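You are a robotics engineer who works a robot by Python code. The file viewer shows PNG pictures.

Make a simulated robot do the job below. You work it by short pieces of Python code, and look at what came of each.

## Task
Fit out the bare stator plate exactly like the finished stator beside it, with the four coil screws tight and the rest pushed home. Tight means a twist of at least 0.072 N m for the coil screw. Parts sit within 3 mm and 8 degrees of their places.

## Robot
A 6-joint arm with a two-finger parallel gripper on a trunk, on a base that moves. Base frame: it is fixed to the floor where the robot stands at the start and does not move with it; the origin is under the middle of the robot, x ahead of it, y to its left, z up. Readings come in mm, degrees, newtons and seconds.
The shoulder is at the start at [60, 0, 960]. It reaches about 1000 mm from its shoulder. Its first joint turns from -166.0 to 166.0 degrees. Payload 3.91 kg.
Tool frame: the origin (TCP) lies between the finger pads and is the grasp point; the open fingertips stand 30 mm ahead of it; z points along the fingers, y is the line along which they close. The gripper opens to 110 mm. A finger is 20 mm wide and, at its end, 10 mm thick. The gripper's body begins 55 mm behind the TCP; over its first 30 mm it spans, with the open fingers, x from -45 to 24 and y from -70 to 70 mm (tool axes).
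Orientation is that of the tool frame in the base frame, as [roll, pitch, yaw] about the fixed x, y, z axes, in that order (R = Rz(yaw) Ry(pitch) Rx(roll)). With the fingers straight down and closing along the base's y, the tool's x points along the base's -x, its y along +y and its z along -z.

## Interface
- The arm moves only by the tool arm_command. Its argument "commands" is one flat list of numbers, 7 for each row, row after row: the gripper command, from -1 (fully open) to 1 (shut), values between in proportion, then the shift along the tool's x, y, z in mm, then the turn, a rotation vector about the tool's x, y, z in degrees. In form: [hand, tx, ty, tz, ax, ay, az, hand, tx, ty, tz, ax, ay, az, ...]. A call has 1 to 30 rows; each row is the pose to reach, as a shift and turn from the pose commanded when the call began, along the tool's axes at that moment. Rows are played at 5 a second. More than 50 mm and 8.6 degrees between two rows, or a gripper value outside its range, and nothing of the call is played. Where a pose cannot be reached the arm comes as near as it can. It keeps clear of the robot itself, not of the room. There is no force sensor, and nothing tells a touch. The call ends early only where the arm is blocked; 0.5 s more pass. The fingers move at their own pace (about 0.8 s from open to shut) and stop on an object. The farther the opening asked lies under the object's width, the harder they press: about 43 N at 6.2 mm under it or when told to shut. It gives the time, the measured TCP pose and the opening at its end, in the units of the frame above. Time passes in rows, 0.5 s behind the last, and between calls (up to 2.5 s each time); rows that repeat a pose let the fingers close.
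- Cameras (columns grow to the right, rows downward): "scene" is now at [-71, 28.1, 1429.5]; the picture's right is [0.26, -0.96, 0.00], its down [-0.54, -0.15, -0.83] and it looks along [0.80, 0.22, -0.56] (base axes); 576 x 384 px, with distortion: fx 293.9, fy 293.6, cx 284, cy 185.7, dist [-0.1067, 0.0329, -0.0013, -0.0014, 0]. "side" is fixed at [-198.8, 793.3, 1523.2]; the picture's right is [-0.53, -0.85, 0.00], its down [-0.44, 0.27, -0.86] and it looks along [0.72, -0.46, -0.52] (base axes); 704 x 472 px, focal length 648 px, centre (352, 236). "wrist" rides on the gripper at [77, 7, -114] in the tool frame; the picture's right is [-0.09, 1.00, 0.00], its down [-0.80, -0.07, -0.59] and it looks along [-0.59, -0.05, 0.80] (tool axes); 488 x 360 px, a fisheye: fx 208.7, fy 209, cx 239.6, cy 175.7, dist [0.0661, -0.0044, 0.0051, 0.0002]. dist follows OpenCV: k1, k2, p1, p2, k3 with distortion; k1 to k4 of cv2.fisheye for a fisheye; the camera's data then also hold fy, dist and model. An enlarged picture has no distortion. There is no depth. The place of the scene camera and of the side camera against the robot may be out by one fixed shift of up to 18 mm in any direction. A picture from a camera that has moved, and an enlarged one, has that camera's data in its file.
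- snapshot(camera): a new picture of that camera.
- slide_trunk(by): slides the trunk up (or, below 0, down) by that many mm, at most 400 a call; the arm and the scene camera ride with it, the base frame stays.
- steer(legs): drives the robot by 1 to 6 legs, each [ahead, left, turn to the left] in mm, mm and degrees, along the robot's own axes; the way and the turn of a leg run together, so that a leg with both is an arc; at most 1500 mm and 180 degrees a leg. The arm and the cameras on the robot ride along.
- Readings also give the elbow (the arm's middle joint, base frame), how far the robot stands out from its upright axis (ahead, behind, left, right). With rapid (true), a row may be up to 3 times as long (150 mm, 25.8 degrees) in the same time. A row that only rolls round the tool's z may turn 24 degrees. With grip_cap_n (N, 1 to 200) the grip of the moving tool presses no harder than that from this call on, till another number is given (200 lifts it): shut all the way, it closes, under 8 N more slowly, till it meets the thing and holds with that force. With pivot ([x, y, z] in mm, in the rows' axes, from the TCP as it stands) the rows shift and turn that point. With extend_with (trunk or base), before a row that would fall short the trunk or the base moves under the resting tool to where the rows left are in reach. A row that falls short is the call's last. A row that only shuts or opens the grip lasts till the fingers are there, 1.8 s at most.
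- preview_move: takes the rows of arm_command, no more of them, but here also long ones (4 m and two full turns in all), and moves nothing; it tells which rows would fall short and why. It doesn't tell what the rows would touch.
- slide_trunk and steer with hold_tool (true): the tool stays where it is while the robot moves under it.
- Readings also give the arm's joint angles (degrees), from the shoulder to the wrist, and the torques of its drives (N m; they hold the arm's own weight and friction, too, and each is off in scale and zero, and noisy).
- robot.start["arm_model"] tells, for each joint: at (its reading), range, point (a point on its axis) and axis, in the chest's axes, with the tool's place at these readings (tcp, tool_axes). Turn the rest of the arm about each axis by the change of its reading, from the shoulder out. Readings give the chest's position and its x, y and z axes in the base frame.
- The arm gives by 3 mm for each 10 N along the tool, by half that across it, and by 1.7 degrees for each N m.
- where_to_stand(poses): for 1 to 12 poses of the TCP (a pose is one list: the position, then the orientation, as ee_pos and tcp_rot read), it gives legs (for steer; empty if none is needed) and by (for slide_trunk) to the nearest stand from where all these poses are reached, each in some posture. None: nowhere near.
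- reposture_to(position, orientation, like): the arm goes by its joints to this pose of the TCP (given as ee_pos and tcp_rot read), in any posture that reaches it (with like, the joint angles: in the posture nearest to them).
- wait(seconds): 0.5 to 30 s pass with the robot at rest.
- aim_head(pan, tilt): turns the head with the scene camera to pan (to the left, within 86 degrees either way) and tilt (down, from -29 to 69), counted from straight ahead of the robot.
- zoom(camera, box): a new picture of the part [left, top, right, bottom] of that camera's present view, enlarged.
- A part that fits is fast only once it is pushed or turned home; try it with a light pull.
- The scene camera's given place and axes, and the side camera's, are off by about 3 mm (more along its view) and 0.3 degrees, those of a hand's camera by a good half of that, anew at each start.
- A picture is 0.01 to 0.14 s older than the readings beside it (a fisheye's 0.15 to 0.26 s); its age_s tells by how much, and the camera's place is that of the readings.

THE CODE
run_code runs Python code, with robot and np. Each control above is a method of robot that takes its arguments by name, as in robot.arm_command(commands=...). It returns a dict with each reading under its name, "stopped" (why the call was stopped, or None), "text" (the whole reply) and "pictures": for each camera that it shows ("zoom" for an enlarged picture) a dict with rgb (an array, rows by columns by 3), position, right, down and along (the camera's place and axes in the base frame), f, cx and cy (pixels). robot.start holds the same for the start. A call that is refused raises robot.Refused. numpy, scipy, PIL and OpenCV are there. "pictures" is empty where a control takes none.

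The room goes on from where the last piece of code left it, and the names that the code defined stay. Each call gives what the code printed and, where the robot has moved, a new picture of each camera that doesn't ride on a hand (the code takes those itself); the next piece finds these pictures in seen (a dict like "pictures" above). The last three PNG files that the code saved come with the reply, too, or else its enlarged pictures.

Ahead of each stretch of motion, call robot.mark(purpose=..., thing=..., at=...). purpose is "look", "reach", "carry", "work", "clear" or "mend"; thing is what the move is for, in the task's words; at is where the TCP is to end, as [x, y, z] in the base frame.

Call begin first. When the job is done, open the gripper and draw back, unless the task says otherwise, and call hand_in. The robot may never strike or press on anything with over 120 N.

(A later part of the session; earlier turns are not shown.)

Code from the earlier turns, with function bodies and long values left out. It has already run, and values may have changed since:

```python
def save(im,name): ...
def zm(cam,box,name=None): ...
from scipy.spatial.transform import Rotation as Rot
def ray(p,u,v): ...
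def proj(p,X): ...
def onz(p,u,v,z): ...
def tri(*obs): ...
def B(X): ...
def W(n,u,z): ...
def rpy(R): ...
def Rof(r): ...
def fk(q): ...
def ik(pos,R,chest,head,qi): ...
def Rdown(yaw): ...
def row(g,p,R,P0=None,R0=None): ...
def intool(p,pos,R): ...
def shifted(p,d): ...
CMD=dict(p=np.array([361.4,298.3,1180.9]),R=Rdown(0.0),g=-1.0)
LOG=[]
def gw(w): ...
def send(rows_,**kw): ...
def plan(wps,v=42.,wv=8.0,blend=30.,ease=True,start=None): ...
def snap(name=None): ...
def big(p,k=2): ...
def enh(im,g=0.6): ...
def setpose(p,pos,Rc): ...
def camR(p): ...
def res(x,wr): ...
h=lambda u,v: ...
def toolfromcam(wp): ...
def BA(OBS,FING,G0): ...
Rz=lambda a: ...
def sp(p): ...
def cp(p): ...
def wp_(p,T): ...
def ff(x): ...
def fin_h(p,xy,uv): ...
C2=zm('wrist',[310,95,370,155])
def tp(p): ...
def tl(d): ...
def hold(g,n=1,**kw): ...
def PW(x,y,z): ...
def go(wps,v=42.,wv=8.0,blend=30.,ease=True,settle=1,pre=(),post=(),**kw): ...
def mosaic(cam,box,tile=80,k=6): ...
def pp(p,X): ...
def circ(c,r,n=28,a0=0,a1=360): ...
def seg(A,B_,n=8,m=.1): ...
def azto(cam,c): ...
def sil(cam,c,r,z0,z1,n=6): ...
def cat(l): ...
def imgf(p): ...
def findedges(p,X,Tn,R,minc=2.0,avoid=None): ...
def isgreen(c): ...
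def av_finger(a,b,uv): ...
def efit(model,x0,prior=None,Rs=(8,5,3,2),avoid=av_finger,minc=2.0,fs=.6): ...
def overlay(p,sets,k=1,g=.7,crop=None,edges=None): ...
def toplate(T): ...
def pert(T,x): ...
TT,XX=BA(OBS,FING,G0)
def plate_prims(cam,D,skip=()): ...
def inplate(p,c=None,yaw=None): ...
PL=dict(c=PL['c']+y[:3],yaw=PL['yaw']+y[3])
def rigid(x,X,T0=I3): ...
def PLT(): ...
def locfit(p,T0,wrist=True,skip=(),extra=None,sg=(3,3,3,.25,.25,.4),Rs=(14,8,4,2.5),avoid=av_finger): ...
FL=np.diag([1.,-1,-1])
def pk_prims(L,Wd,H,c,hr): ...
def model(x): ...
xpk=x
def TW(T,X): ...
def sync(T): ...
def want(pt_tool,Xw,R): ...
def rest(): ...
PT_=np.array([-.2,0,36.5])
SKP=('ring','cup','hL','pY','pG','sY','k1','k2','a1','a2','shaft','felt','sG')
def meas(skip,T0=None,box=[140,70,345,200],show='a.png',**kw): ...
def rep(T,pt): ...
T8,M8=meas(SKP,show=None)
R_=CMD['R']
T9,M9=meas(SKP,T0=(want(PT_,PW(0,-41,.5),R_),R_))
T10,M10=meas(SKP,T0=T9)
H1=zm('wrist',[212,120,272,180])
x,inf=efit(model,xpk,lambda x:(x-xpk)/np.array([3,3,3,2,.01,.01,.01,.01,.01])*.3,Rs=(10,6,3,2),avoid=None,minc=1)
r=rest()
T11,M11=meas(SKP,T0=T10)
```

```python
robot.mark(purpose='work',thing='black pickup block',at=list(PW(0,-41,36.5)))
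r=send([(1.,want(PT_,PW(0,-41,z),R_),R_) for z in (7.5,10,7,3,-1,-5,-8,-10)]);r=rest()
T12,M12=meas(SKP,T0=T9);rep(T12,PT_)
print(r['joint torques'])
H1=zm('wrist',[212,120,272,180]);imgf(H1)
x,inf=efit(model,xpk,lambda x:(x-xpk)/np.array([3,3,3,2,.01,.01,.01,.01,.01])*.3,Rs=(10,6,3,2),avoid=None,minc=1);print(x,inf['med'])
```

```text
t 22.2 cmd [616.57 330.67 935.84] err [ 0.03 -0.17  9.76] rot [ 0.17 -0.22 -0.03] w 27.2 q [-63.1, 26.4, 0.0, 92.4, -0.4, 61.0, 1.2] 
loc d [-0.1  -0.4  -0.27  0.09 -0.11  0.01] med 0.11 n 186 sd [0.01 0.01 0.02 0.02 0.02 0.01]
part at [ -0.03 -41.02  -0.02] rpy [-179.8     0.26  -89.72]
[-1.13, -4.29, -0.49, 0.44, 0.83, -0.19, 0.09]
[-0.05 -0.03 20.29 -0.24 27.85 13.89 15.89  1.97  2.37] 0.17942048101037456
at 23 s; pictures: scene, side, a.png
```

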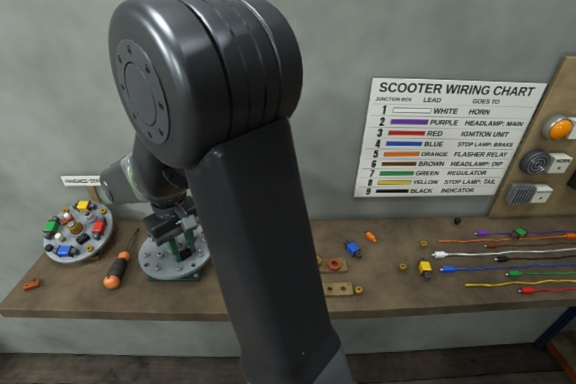

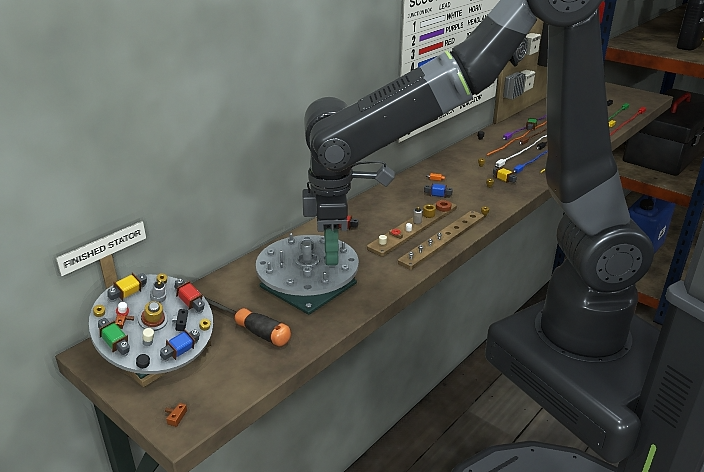

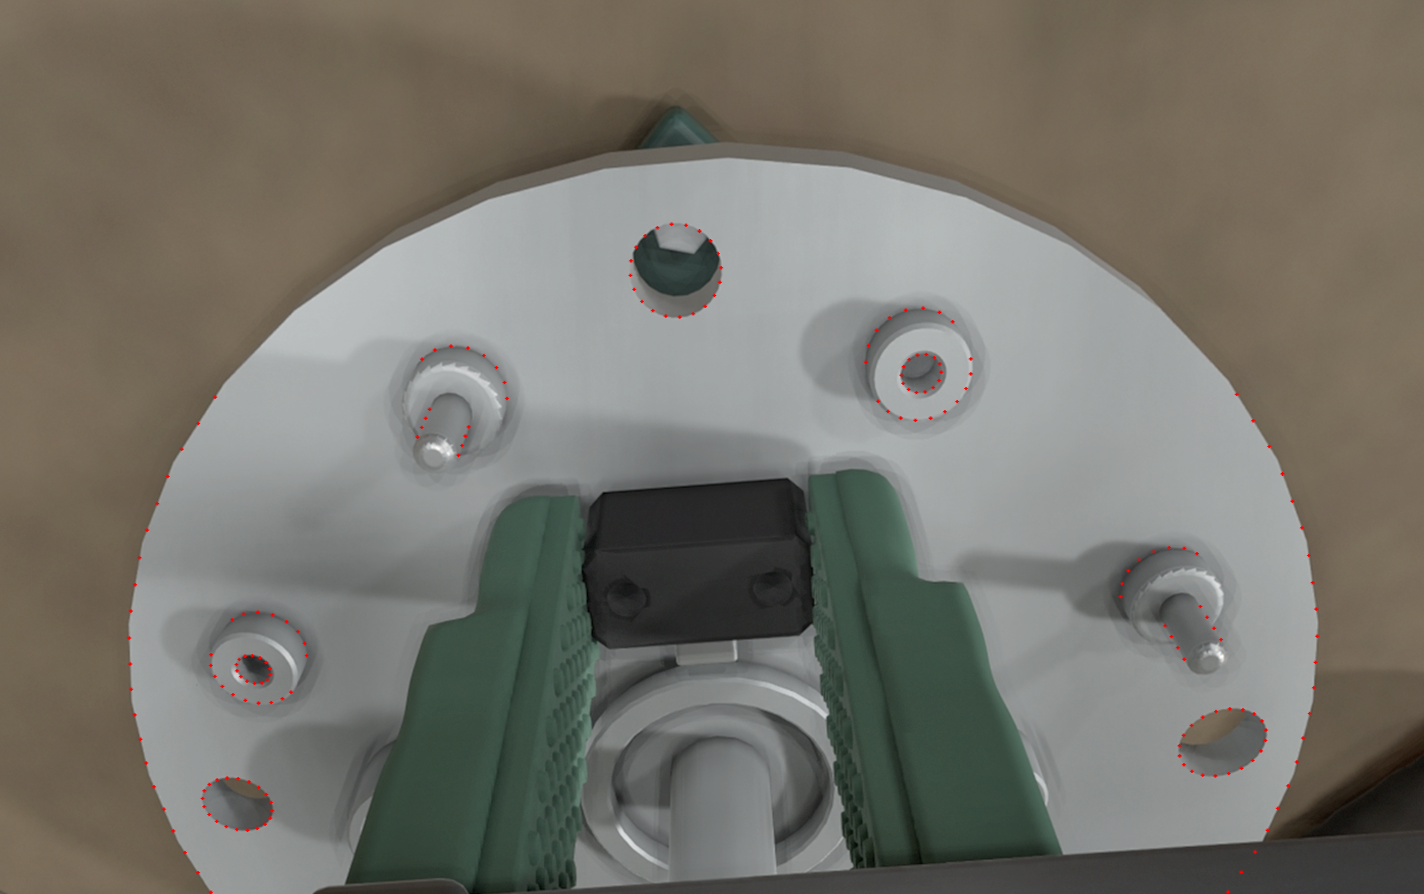

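```python
r=send([(1.,want(PT_,PW(0,-41,z),R_),R_) for z in (-4,0,2.6)]);r=rest()
T13,M13=meas(SKP,T0=T12);rep(T13,PT_)
print(r['joint torques'])
H1=zm('wrist',[212,120,272,180]);imgf(H1)
x,inf=efit(model,xpk,lambda x:(x-xpk)/np.array([3,3,3,2,.01,.01,.01,.01,.01])*.3,Rs=(10,6,3,2),avoid=None,minc=1);print(x,inf['med'])
```

```text
t 23.6 cmd [616.57 330.67 948.44] err [-1.07  0.03 -0.64] rot [-0.1  -0.31 -0.03] w 27.2 q [-63.3, 25.9, 0.0, 92.4, -0.6, 61.6, 1.5] 
loc d [-0.4   0.08  2.5  -0.28  0.02 -0.03] med 0.12 n 188 sd [0.01 0.02 0.02 0.03 0.02 0.01]
part at [ -0.35 -41.31   2.48] rpy [-179.68    0.    -89.76]
[-0.62, -14.63, -0.71, -6.5, -0.62, 0.19, 0.06]
[-0.01 -0.03 20.23 -0.24 27.85 13.89 15.9   1.97  2.37] 0.18281682270677097
at 24 s; pictures: scene, side, a.png
```

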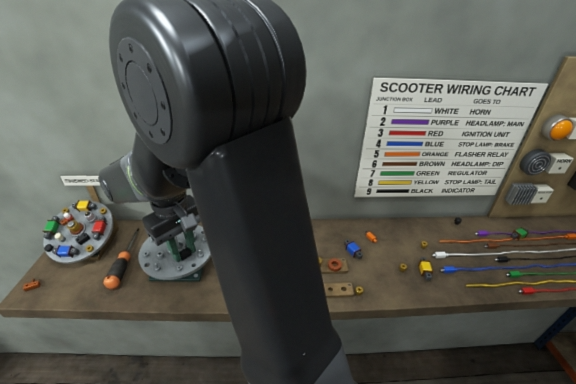

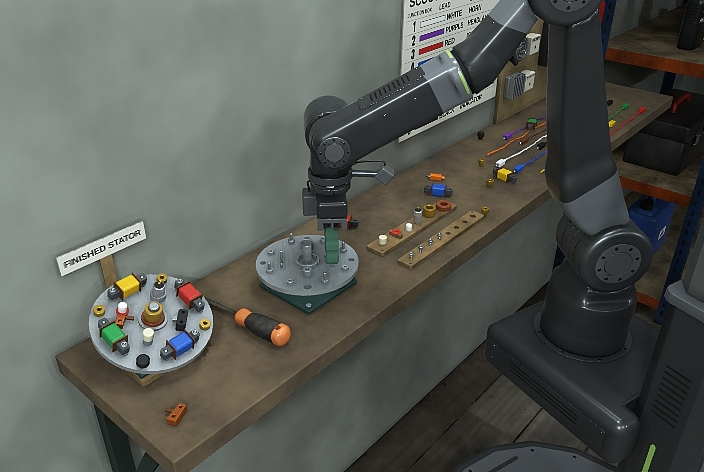

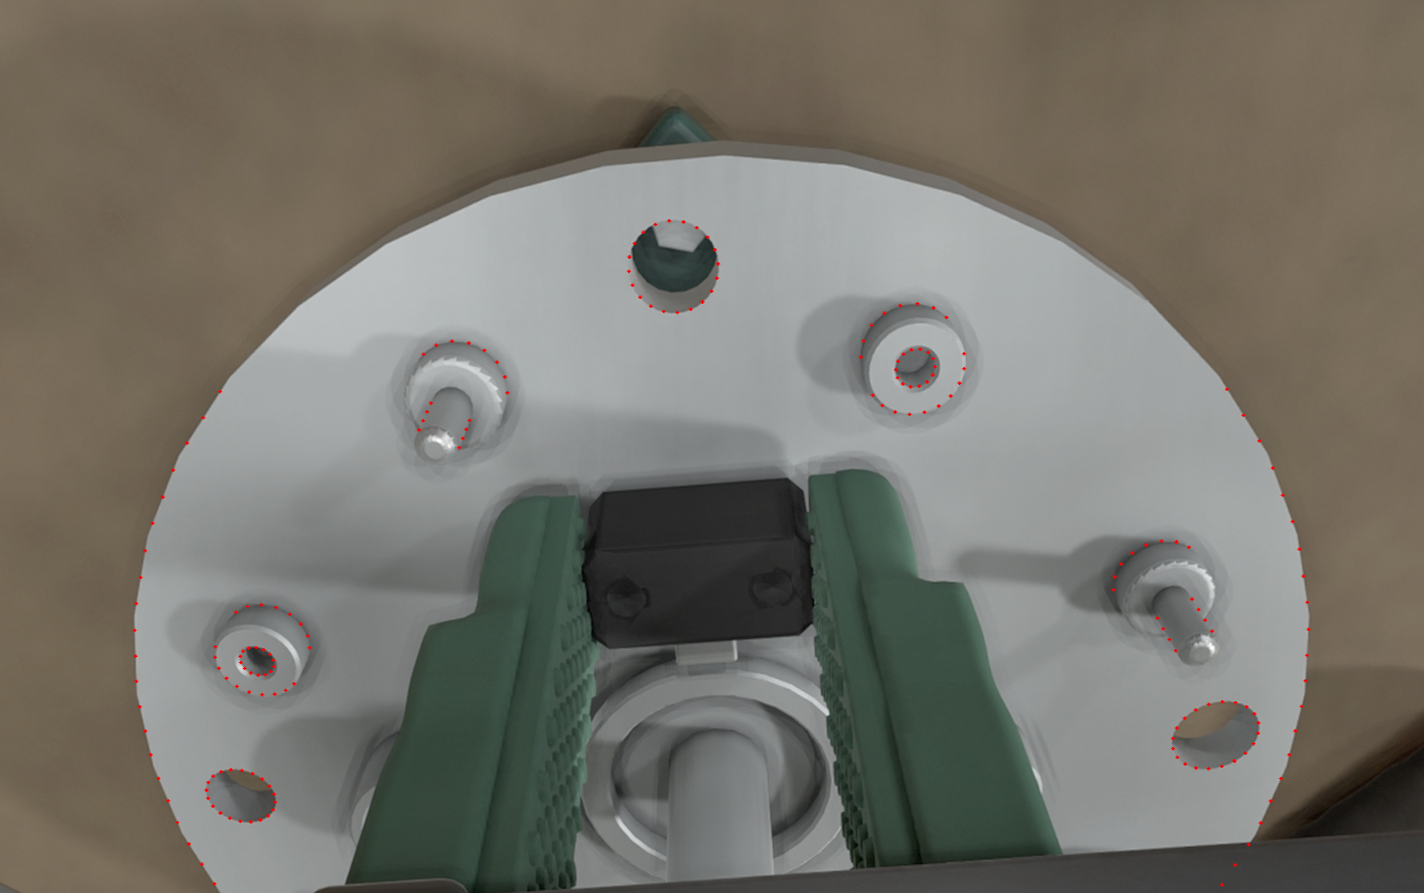

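```python
r=send([(1.,want(PT_,PW(0,-41,z),R_),R_) for z in (7,10,7,3,-1,-5,-8,-10,-10,-5,-1.8)]);r=rest()
def pkfit():
    H1=zm('wrist',[212,112,272,172]);imgf(H1);best=None
    def model(x):
        X,Tn=pk_prims(*x[4:]);R=FL@Rz(x[3]);return [(tp(H1),X@R.T+x[:3],Tn@R.T)]
    for dz in (0,2,4):
        x,inf=efit(model,xpk+np.r_[0,0,dz,np.zeros(6)],lambda x:(x-xpk)/np.array([3,3,5,2,.01,.01,.01,.01,.01])*.3,Rs=(10,6,3,2),avoid=None,minc=1)
        if best is None or inf['med']<best[1]['med']: best=(x,inf)
    x,inf=best;print(x,inf['med']);save(overlay(inf['M'][0][0],[(inf['M'][0][1],(255,0,0))],k=1.5,g=.45),'b.png');return x
T14,M14=meas(SKP,T0=T12,show=None);x=pkfit();rep(T14,x[:3]+[0,0,16]);print(r['joint torques'])
```

```text
t 26.5 cmd [616.57 330.67 944.04] err [ 0.53 -1.07  2.36] rot [ 0.08 -0.18 -0.03] w 27.2 q [-63.1, 26.2, 0.0, 92.5, -0.4, 61.2, 1.3] 
loc d [-0.16 -0.25 -0.01 -0.19  0.1   0.  ] med 0.13 n 186 sd [0.01 0.01 0.02 0.02 0.02 0.01]
[ 0.04  0.01 20.05 -0.29 27.85 13.89 15.89  1.97  2.38] 0.1589946169713401
part at [ -0.07 -41.68   0.42] rpy [-179.8     0.05  -89.72]
[-0.39, -10.82, -0.49, -4.45, -0.43, -0.26, 0.05]
at 27 s; pictures: scene, side, b.png
```

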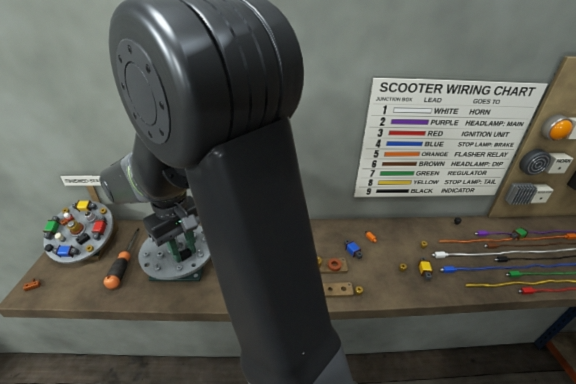

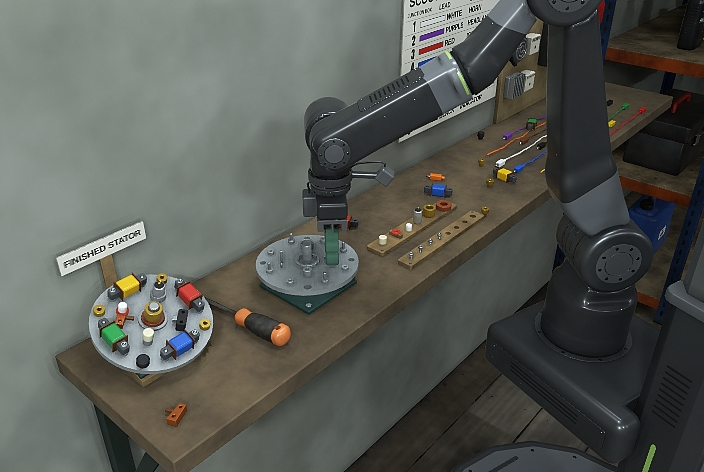

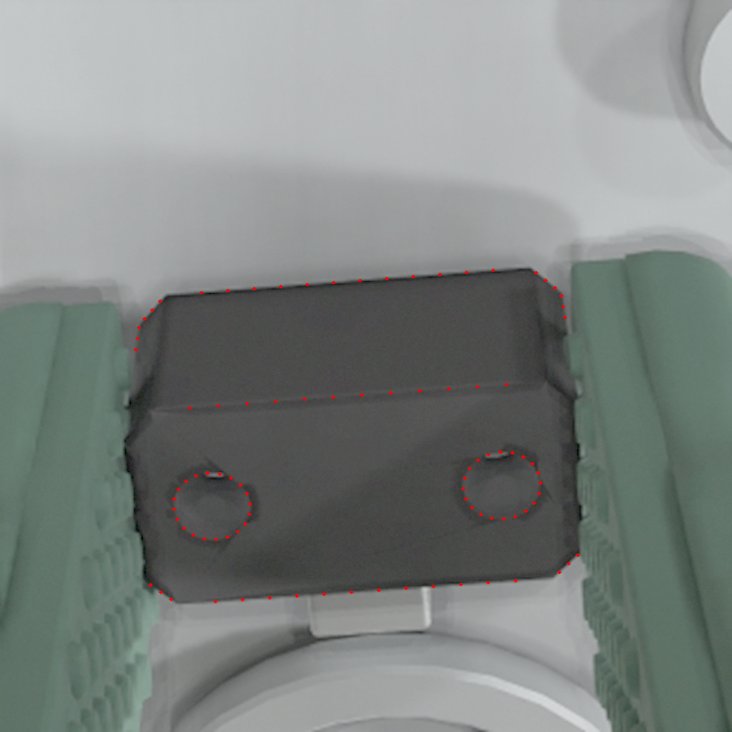

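```python
r=send([(1.,want(PT_,PW(0,-41,z),R_),R_) for z in (-1.2,-1.0,-.8,2,5)],grip_cap_n=1);r=rest()
T15,M15=meas(SKP,T0=(T12[0]+[0,0,4.5],T12[1]),show=None);x=pkfit();rep(T15,x[:3]+[0,0,16]);print(r['joint torques'],r['gripper_width'])
```

```text
t 28.5 cmd [616.57 330.67 950.84] err [-0.77 -0.57 -1.34] rot [ 0.03 -0.27 -0.03] w 28.1 q [-63.2, 25.7, 0.0, 92.4, -0.5, 61.8, 1.4] 
loc d [-0.16 -0.34  0.18 -0.2   0.04 -0.02] med 0.13 n 192 sd [0.02 0.02 0.02 0.02 0.02 0.01]
[ 0.05  0.   19.95 -0.25 27.85 13.9  15.9   1.97  2.37] 0.20999098422796036
part at [  0.02 -41.77   5.21] rpy [-179.75    0.07  -89.74]
[-0.99, -14.67, -0.44, -6.48, -0.53, 0.3, 0.03] 28.1
at 29 s; pictures: scene, side, b.png
```

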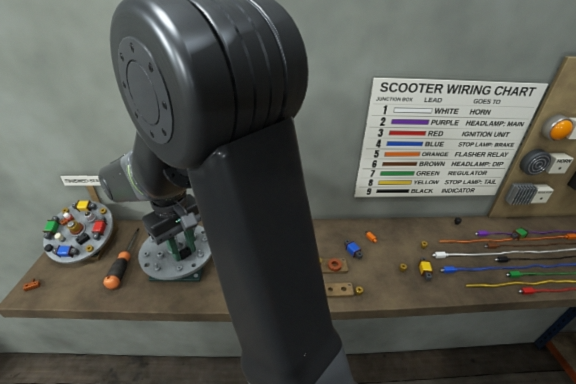

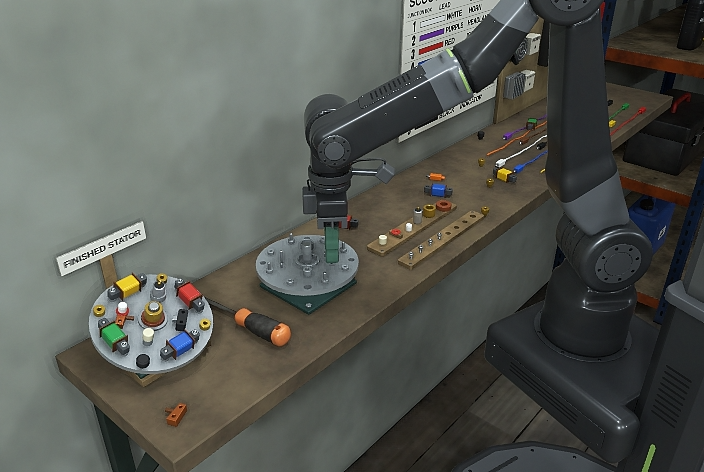

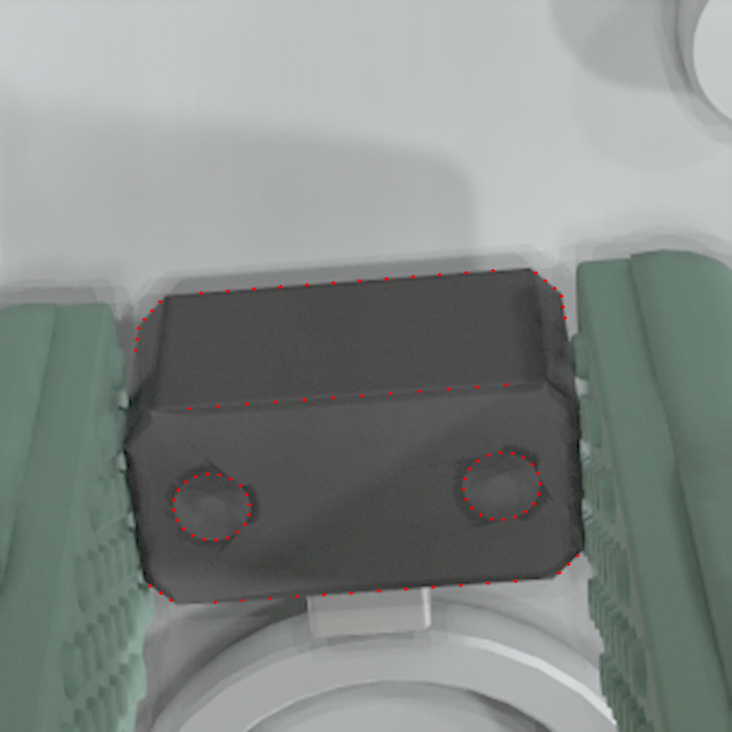

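```python
r=send([(1.,want(PT_,PW(0,-40.8,z),R_),R_) for z in (7,8,10,10,7,3,-1,-6,-11,-15)],grip_cap_n=200);r=rest();print(r['joint torques'])
T16,M16=meas(SKP,T0=T12,show=None);x=pkfit();rep(T16,x[:3]+[0,0,16])
```

```text
t 31.3 cmd [616.66 330.85 930.84] err [ 0.24 -2.05 13.66] rot [ 0.47 -0.72 -0.13] w 27.5 q [-63.2, 26.4, 0.0, 92.8, -0.6, 60.2, 1.4] 
[-1.09, -0.51, -0.44, 3.11, 1.38, -0.09, 0.08]
loc d [ 0.05 -0.28 -1.54  0.29 -0.28  0.02] med 0.15 n 187 sd [0.01 0.01 0.02 0.02 0.02 0.01]
[ 0.24  0.02 18.22 -0.24 27.85 13.89 15.9   1.97  2.36] 0.3961891684122804
part at [  0.18 -41.46   0.72] rpy [-179.69    0.65  -89.7 ]
at 32 s; pictures: scene, side, b.png
```

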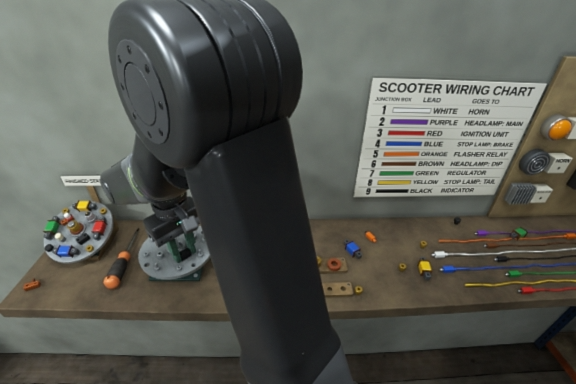

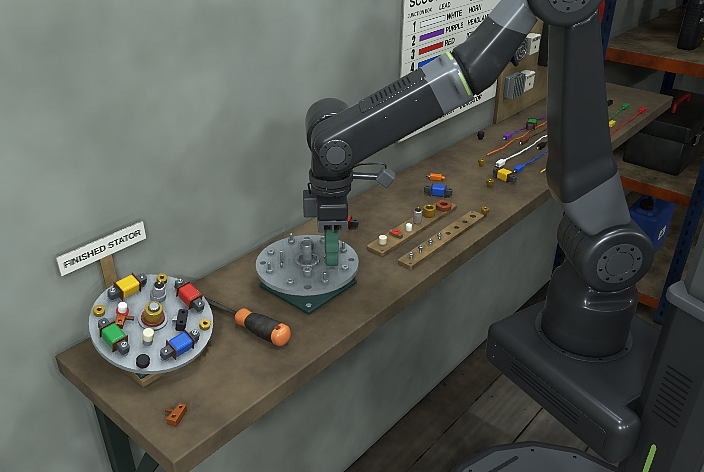

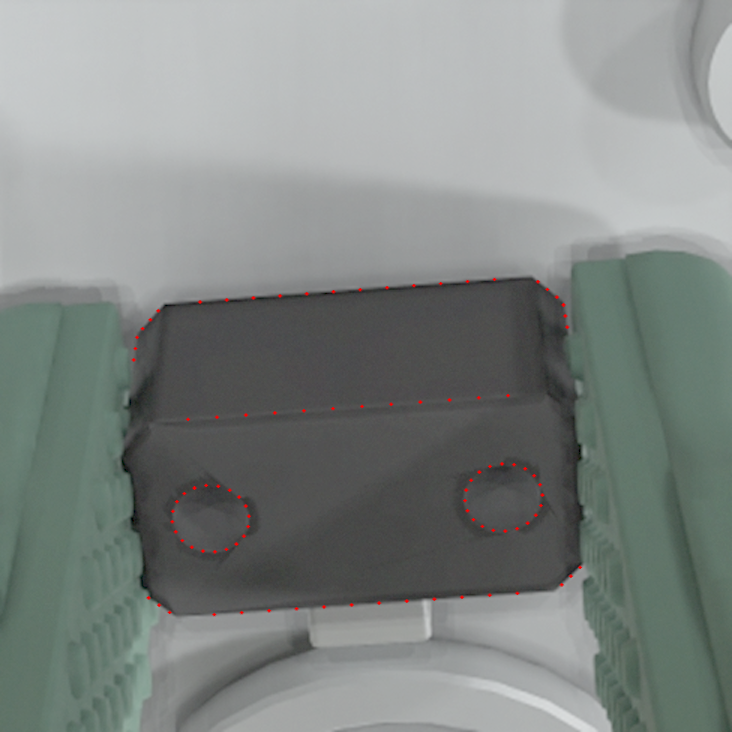

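```python
r=send([(1.,want(PT_,PW(0,-40.8,z),R_),R_) for z in (-8,-2.8)],grip_cap_n=1);r=rest();print(r['gripper_width'],r['joint torques'])
x=pkfit()
r=send([(1.,want(PT_,PW(0,-40.8,z),R_),R_) for z in (-1.5,.5,2.5)]);r=rest();print(r['gripper_width'],r['joint torques'])
T17,M17=meas(SKP,T0=(T12[0]+[0,0,2.3],T12[1]),show=None);x=pkfit();rep(T17,x[:3]+[0,0,16]);
```

```text
t 32.9 cmd [616.66 330.85 943.04] err [ 0.04 -1.95  1.06] rot [ 0.17 -0.22 -0.03] w 28.0 q [-63.2, 26.3, 0.0, 92.8, -0.6, 60.7, 1.4] 
28.0 [-0.99, -12.66, -0.72, -5.39, -0.37, 0.11, 0.06]
[ 0.04  0.   17.99 -0.26 27.85 13.89 15.89  1.97  2.37] 0.25528585669272613
t 34.3 cmd [616.66 330.85 948.34] err [-0.96 -1.65 -1.64] rot [ 0.12 -0.31 -0.03] w 28.0 q [-63.2, 26.0, 0.0, 92.6, -0.6, 61.3, 1.5] 
28.0 [-0.33, -14.45, -0.46, -6.68, -0.71, 0.09, 0.04]
loc d [-0.19 -0.34 -0.86 -0.24 -0.04 -0.01] med 0.12 n 188 sd [0.01 0.02 0.02 0.02 0.02 0.01]
[ 0.04  0.   18.   -0.25 27.85 13.89 15.9   1.97  2.37] 0.2791506060980149
part at [  0.04 -41.77   3.92] rpy [-179.65    0.07  -89.73]
at 35 s; pictures: scene, side, b.png
```

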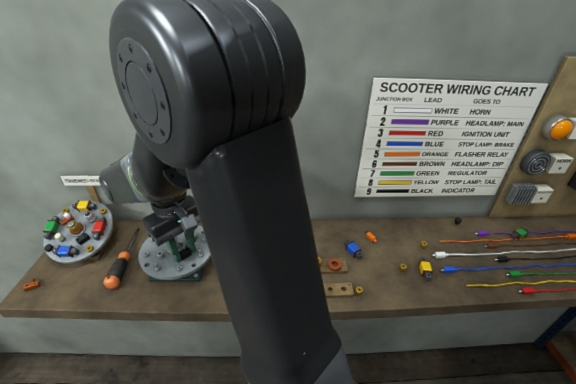

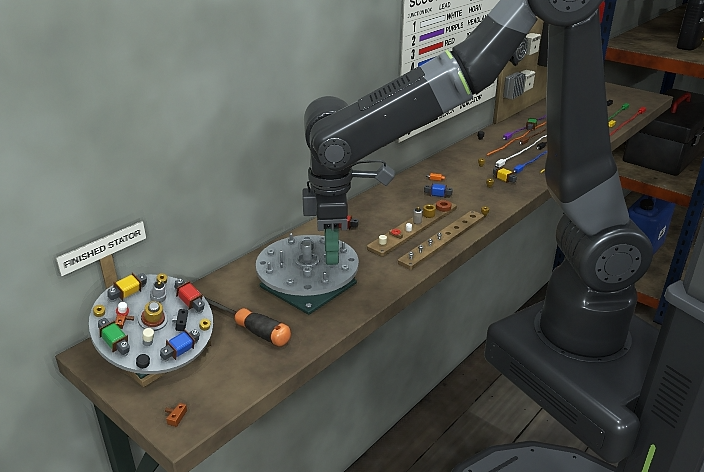

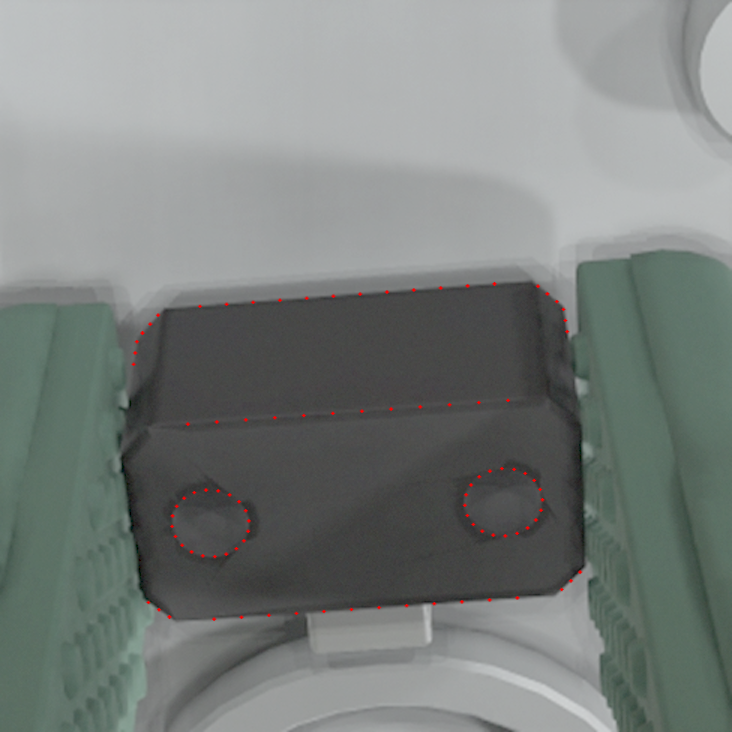

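```python
robot.mark(purpose='work',thing='black pickup block',at=list(CMD['p']))
r=send([(gw(36),CMD['p'],R_)],grip_cap_n=200);r=rest();print(r['gripper_width'])
T18,M18=meas(SKP,T0=T17,show=None);xpk[2]=19.5;x=pkfit();rep(T18,x[:3]+[0,0,16]);
```

```text
t 35.9 cmd [616.66 330.85 948.34] err [-1.26 -2.05 -1.44] rot [ 0.03 -0.27 -0.03] w 35.7 q [-63.2, 25.9, 0.0, 92.6, -0.6, 61.4, 1.5] 
35.7
loc d [-0.18 -0.41  0.09 -0.06  0.02 -0.  ] med 0.12 n 186 sd [0.02 0.02 0.02 0.03 0.02 0.01]
[-0.78 -0.03 21.62 -0.82 27.85 13.89 15.89  1.97  2.36] 0.22312778554066975
part at [  0.14 -41.43   0.4 ] rpy [-179.64    0.    -89.74]
at 36 s; pictures: scene, side, b.png
```

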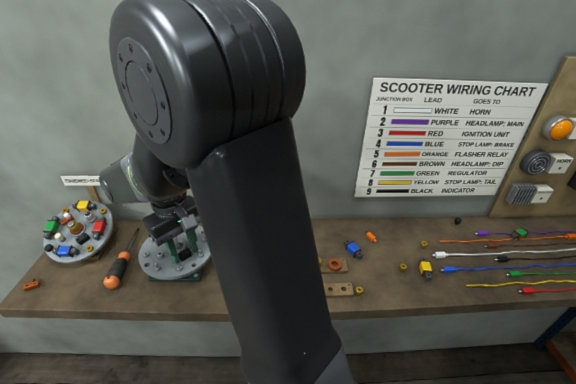

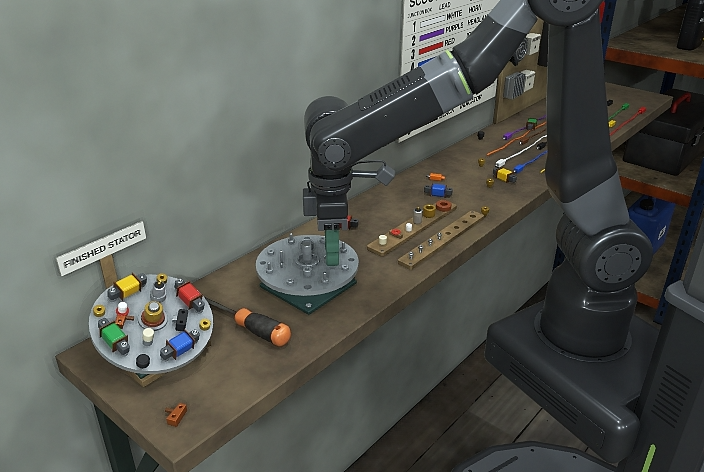

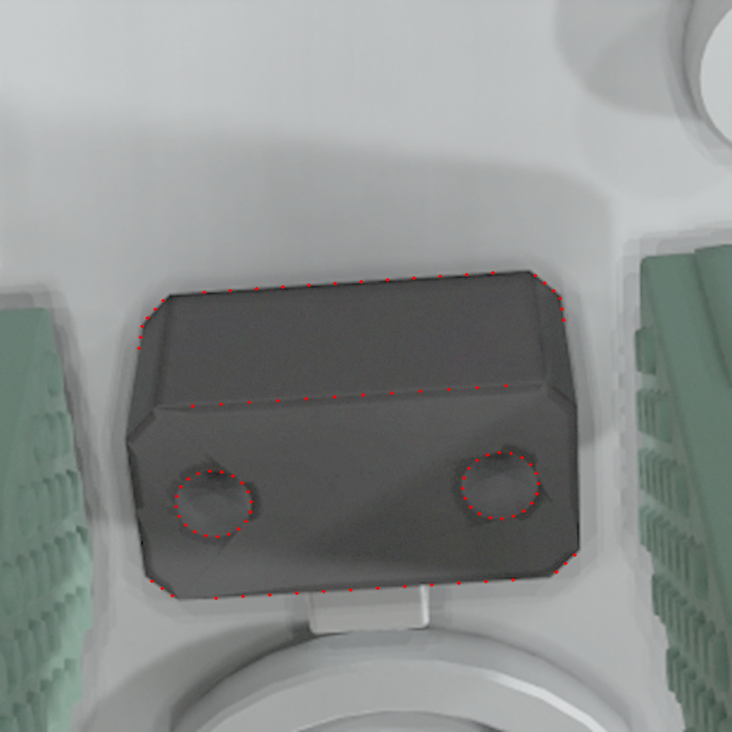

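```python
sync(T18)
cb=(XX['br1']+XX['br2'])/2;d=XX['br2']-XX['br1'];ybr=np.degrees(np.arctan2(d[1],d[0]))+270;print(cb,ybr,np.linalg.norm(d))
for uv in [(117,243),(382,166),(370,276),(117,319)]: print(Rz(-ybr)@(onz(wp_(C2,TT['Tw3']),*uv,cb[2])-cb))
def yawof(R): return np.degrees(np.arctan2(-R[1,0],-R[0,0]))
def travel(dest,yaw,g,zsafe,y0=None,v=45,low=None,pre=(),rapid=False,glift=None,wv=8.3,**kw):
    """lift, cross at zsafe while turning, come down to dest"""
    p0=CMD['p'].copy();dest=np.array(dest,float);y0=YAW[0] if y0 is None else y0
    a=np.array([p0[0],p0[1],max(zsafe,p0[2])]);b=np.array([dest[0],dest[1],max(zsafe,dest[2]+8)])
    wps=[(a,None,glift)];n=int(np.ceil(abs(yaw-y0)/100)) or 1
    g0=CMD['g'] if glift is None else glift
    if len(pre): g0=pre[-1][0]
    for i in range(1,n+1): wps.append((a+(b-a)*i/n,Rdown(y0+(yaw-y0)*i/n),None if g is None else g0+(g-g0)*i/n))
    wps.append((dest,None,None));YAW[0]=yaw
    if a[2]-p0[2]<1: wps=wps[1:]
    if rapid: kw['rapid']=True
    r=go(wps,v=v,wv=wv,blend=35,settle=0,pre=pre,**kw);return rest() if not r['stopped'] else r
YAW=[PL['yaw']+90]
hov=np.array([cb[0],cb[1],870.5+30+9])
robot.mark(purpose='reach',thing='orange breaker arm',at=list(hov-[0,0,17]))
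r=travel(hov,ybr,gw(40),1005)
w_=snap('a.png');K1=zm('wrist',[205,100,285,180],'b.png');K2=zm('side',[135,370,225,440],'c.png')
```

```text
[462.6  659.44 870.2 ] 220.5716608888494 16.798571683362596
[ 5.22 14.17  0.  ]
[  6.55 -15.43   0.  ]
[ -7.27 -15.38   0.  ]
[-4.86 14.34  0.  ]
t 41.8 cmd [462.6  659.44 909.5 ] err [-1.7   0.86  0.5 ] rot [ 0.27 -0.16 -0.27] w 40.4 q [-87.1, 59.1, 0.0, 40.1, -0.2, 80.3, -133.4]
at 42 s; pictures: scene, side, a.png, b.png, c.png
```

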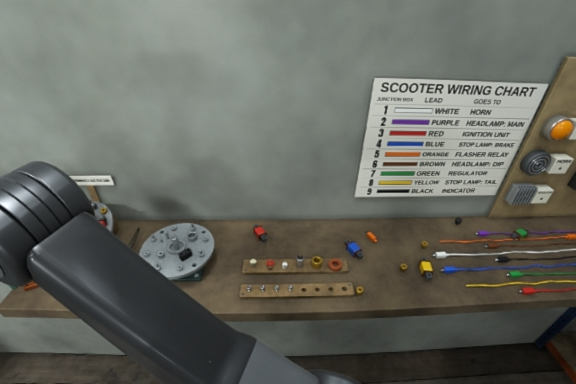

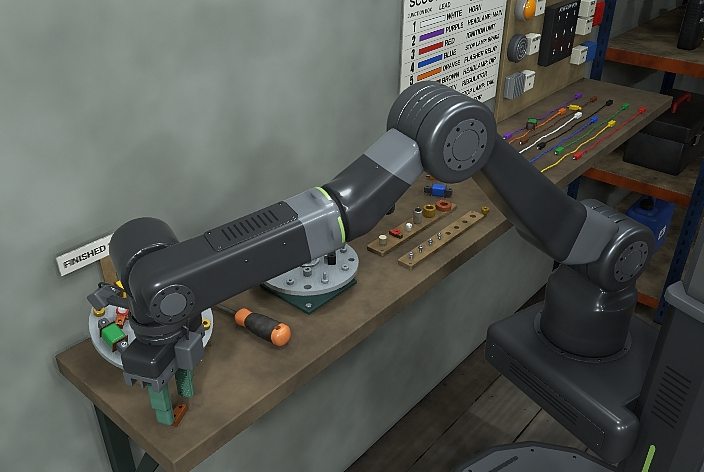

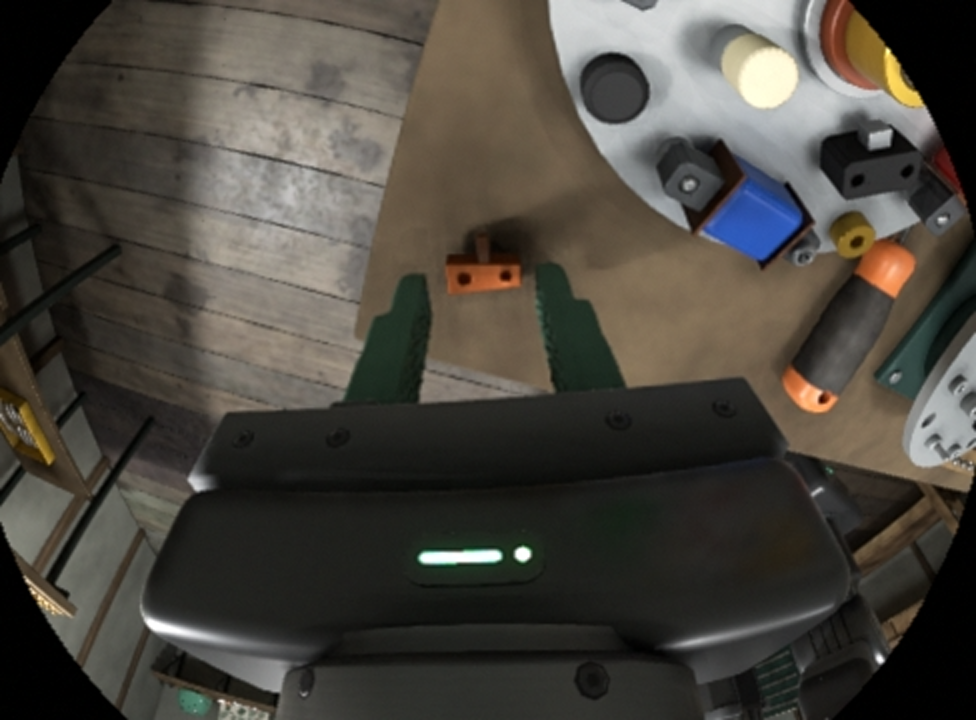

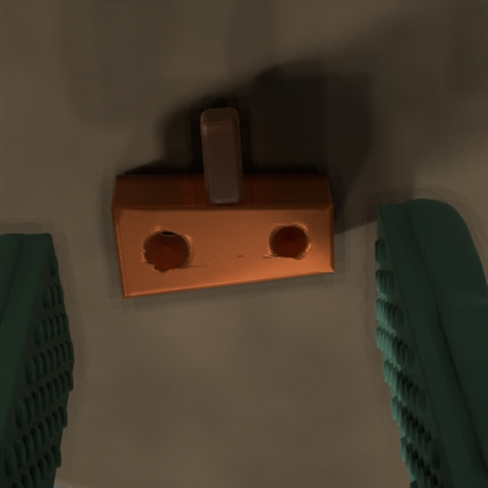

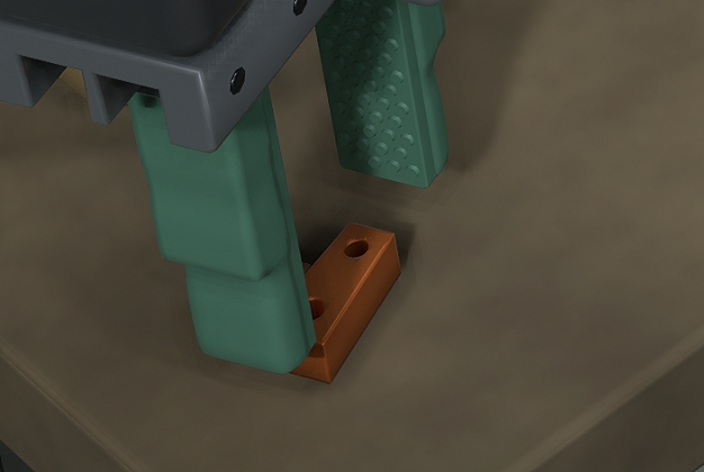

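```python
def br_prims(y0,y1,w0,w1,H,r0,r1):
    # part frame: origin midway between holes on the top face; +y toward the big hole (= -tool y)
    o=[seg((w0,y0,-H),(w1,y1,-H),12),seg((w0,y0,0),(w1,y1,0),12),seg((-w0,y0,0),(-w1,y1,0),14),seg((w0,y0,0),(-w0,y0,0),6),seg((w1,y1,0),(-w1,y1,0),5),circ((0,8.5,0),r0,20),circ((0,-8.5,0),r1,20),
       seg((w0,y0,0),(w0,y0,-H),4,.2),seg((w1,y1,0),(w1,y1,-H),4,.2)]
    X,T=cat(o);k=~((X[:,0]>3)&(np.abs(X[:,1])<3.5));return X[k],T[k]
def partfit(pics,prims,x0,sg,Rs=(12,7,4,2.5),avoid=None,minc=1,name='b.png',g=.6,k=1.5,tilt=False):
    """pics: posed pictures in tool frame. x: pos(3), yaw, [rx, ry], dims"""
    for p in pics: imgf(p)
    x0=np.array(x0,float);sg=np.array(sg,float);n=6 if tilt else 4
    def model(x):
        R=FL@Rz(x[3])
        if tilt: R=Rot.from_rotvec(np.radians([x[4],x[5],0])).as_matrix()@R
        o=[]
        for i,p in enumerate(pics):
            cam=R.T@(p['position']-x[:3]);X,Tn=prims(cam,x[n:],i);o.append((p,X@R.T+x[:3],Tn@R.T))
        return o
    x,inf=efit(model,x0,lambda x:(x-x0)/sg*.3,Rs=Rs,avoid=avoid,minc=minc);print('part',x,'med',round(inf['med'],2),'sd',inf['sd']*.3)
    if name:
        ims=[overlay(m[0],[(m[1],(255,0,255))],k=k,g=g) for m in inf['M']];hh=max(i.shape[0] for i in ims)
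        save(np.hstack([np.pad(i,((0,hh-i.shape[0]),(0,0),(0,0))) for i in ims]),name)
    return x
imgf(K1)
print([onz(tp(K1),u,v,39) for u,v in [(168,251),(290,242)]])
xb=partfit([tp(K1)],lambda cam,d,i:br_prims(*d),[1.8,.5,39,0,15.4,-14.3,7,5,11,3,2.4],[3,3,2,3,.5,.5,.5,.5,.3,.3,.3])
```

```text
[array([ 1.33, -7.01, 39.  ]), array([ 1.22,  9.78, 39.  ])]
part [  1.38   1.25  38.52  -0.84  15.29 -14.52   6.55   4.6   12.03   3.05   2.44] med 0.3 sd [0.1  0.01 0.21 0.05 0.03 0.03 0.02 0.02 0.06 0.01 0.01]
at 42 s; pictures: b.png
```

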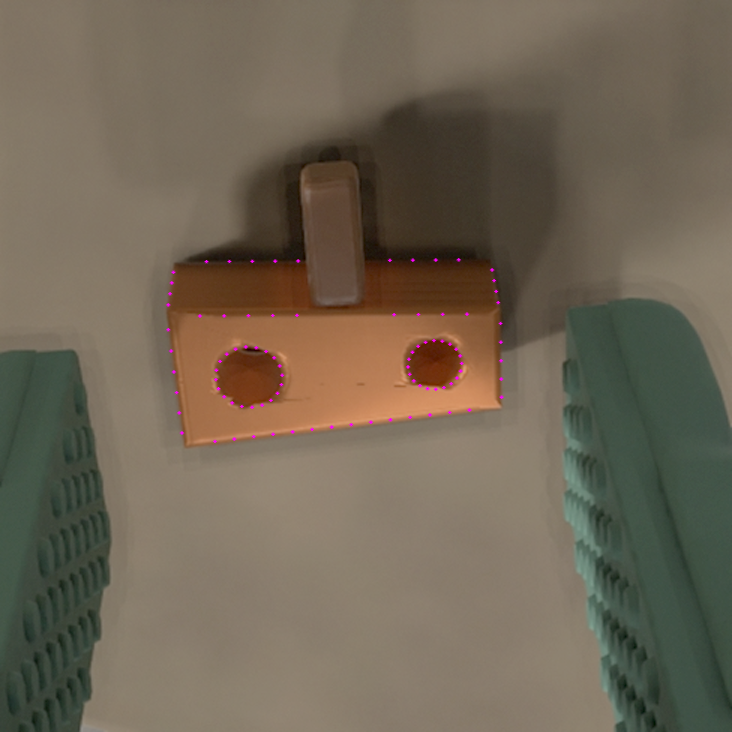

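```python
def grab(d,dyaw=0,v=9,g=1.0,**kw):
    tg=tl(d);Rn=Rz(dyaw)@CMD['R'];YAW[0]+=dyaw
    robot_rows=plan([(CMD['p']+(tg-CMD['p'])*[1,1,.35],Rn,None),(tg,None,None)],v=v,blend=2)
    r=send(robot_rows+[(g,tg,Rn)],**kw)
    if r['stopped']: CMD['p']=np.array(r['ee_pos'],float);CMD['R']=Rof(r['tcp_rot'])
    return r
r=grab([1.4,.85,16.3],-.84)
assert not r['stopped'] and 27<r['gripper_width']<31
Rd=Rdown(PL['yaw']+90);PT_=np.array([0,.4,33.2])
tg=want(PT_,PW(-8.5,43,26.5),Rd)
robot.mark(purpose='carry',thing='orange breaker arm',at=list(want(PT_,PW(-8.5,43,0),Rd)))
r=travel(tg,PL['yaw']+90,None,1000,pre=[(1.,CMD['p'],CMD['R'])])
T,M=meas(('k1','k2','hL','sY','pG','pY'),box=[130,30,355,200])
K1=zm('wrist',[212,112,272,172]);K2=zm('side',[262,222,312,272],'c.png')
```

```text
t 43.9 cmd [464.22 659.7  893.2 ] err [-0.32  0.8   0.9 ] rot [-0.01 -0.14 -0.23] w 29.2 q [-86.8, 60.2, 0.0, 40.5, -0.2, 79.0, -132.8] 
t 49.3 cmd [649.37 408.58 969.04] err [-0.87 -0.98  0.26] rot [-0.   -0.    0.11] w 29.2 q [-63.8, 33.8, 0.0, 76.1, -0.1, 70.1, 1.9] 
loc d [-1.18 -0.49  0.68 -0.05  0.11  0.17] med 0.29 n 318 sd [0.02 0.02 0.01 0.01 0.02 0.01]
at 50 s; pictures: scene, side, a.png, c.png
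```

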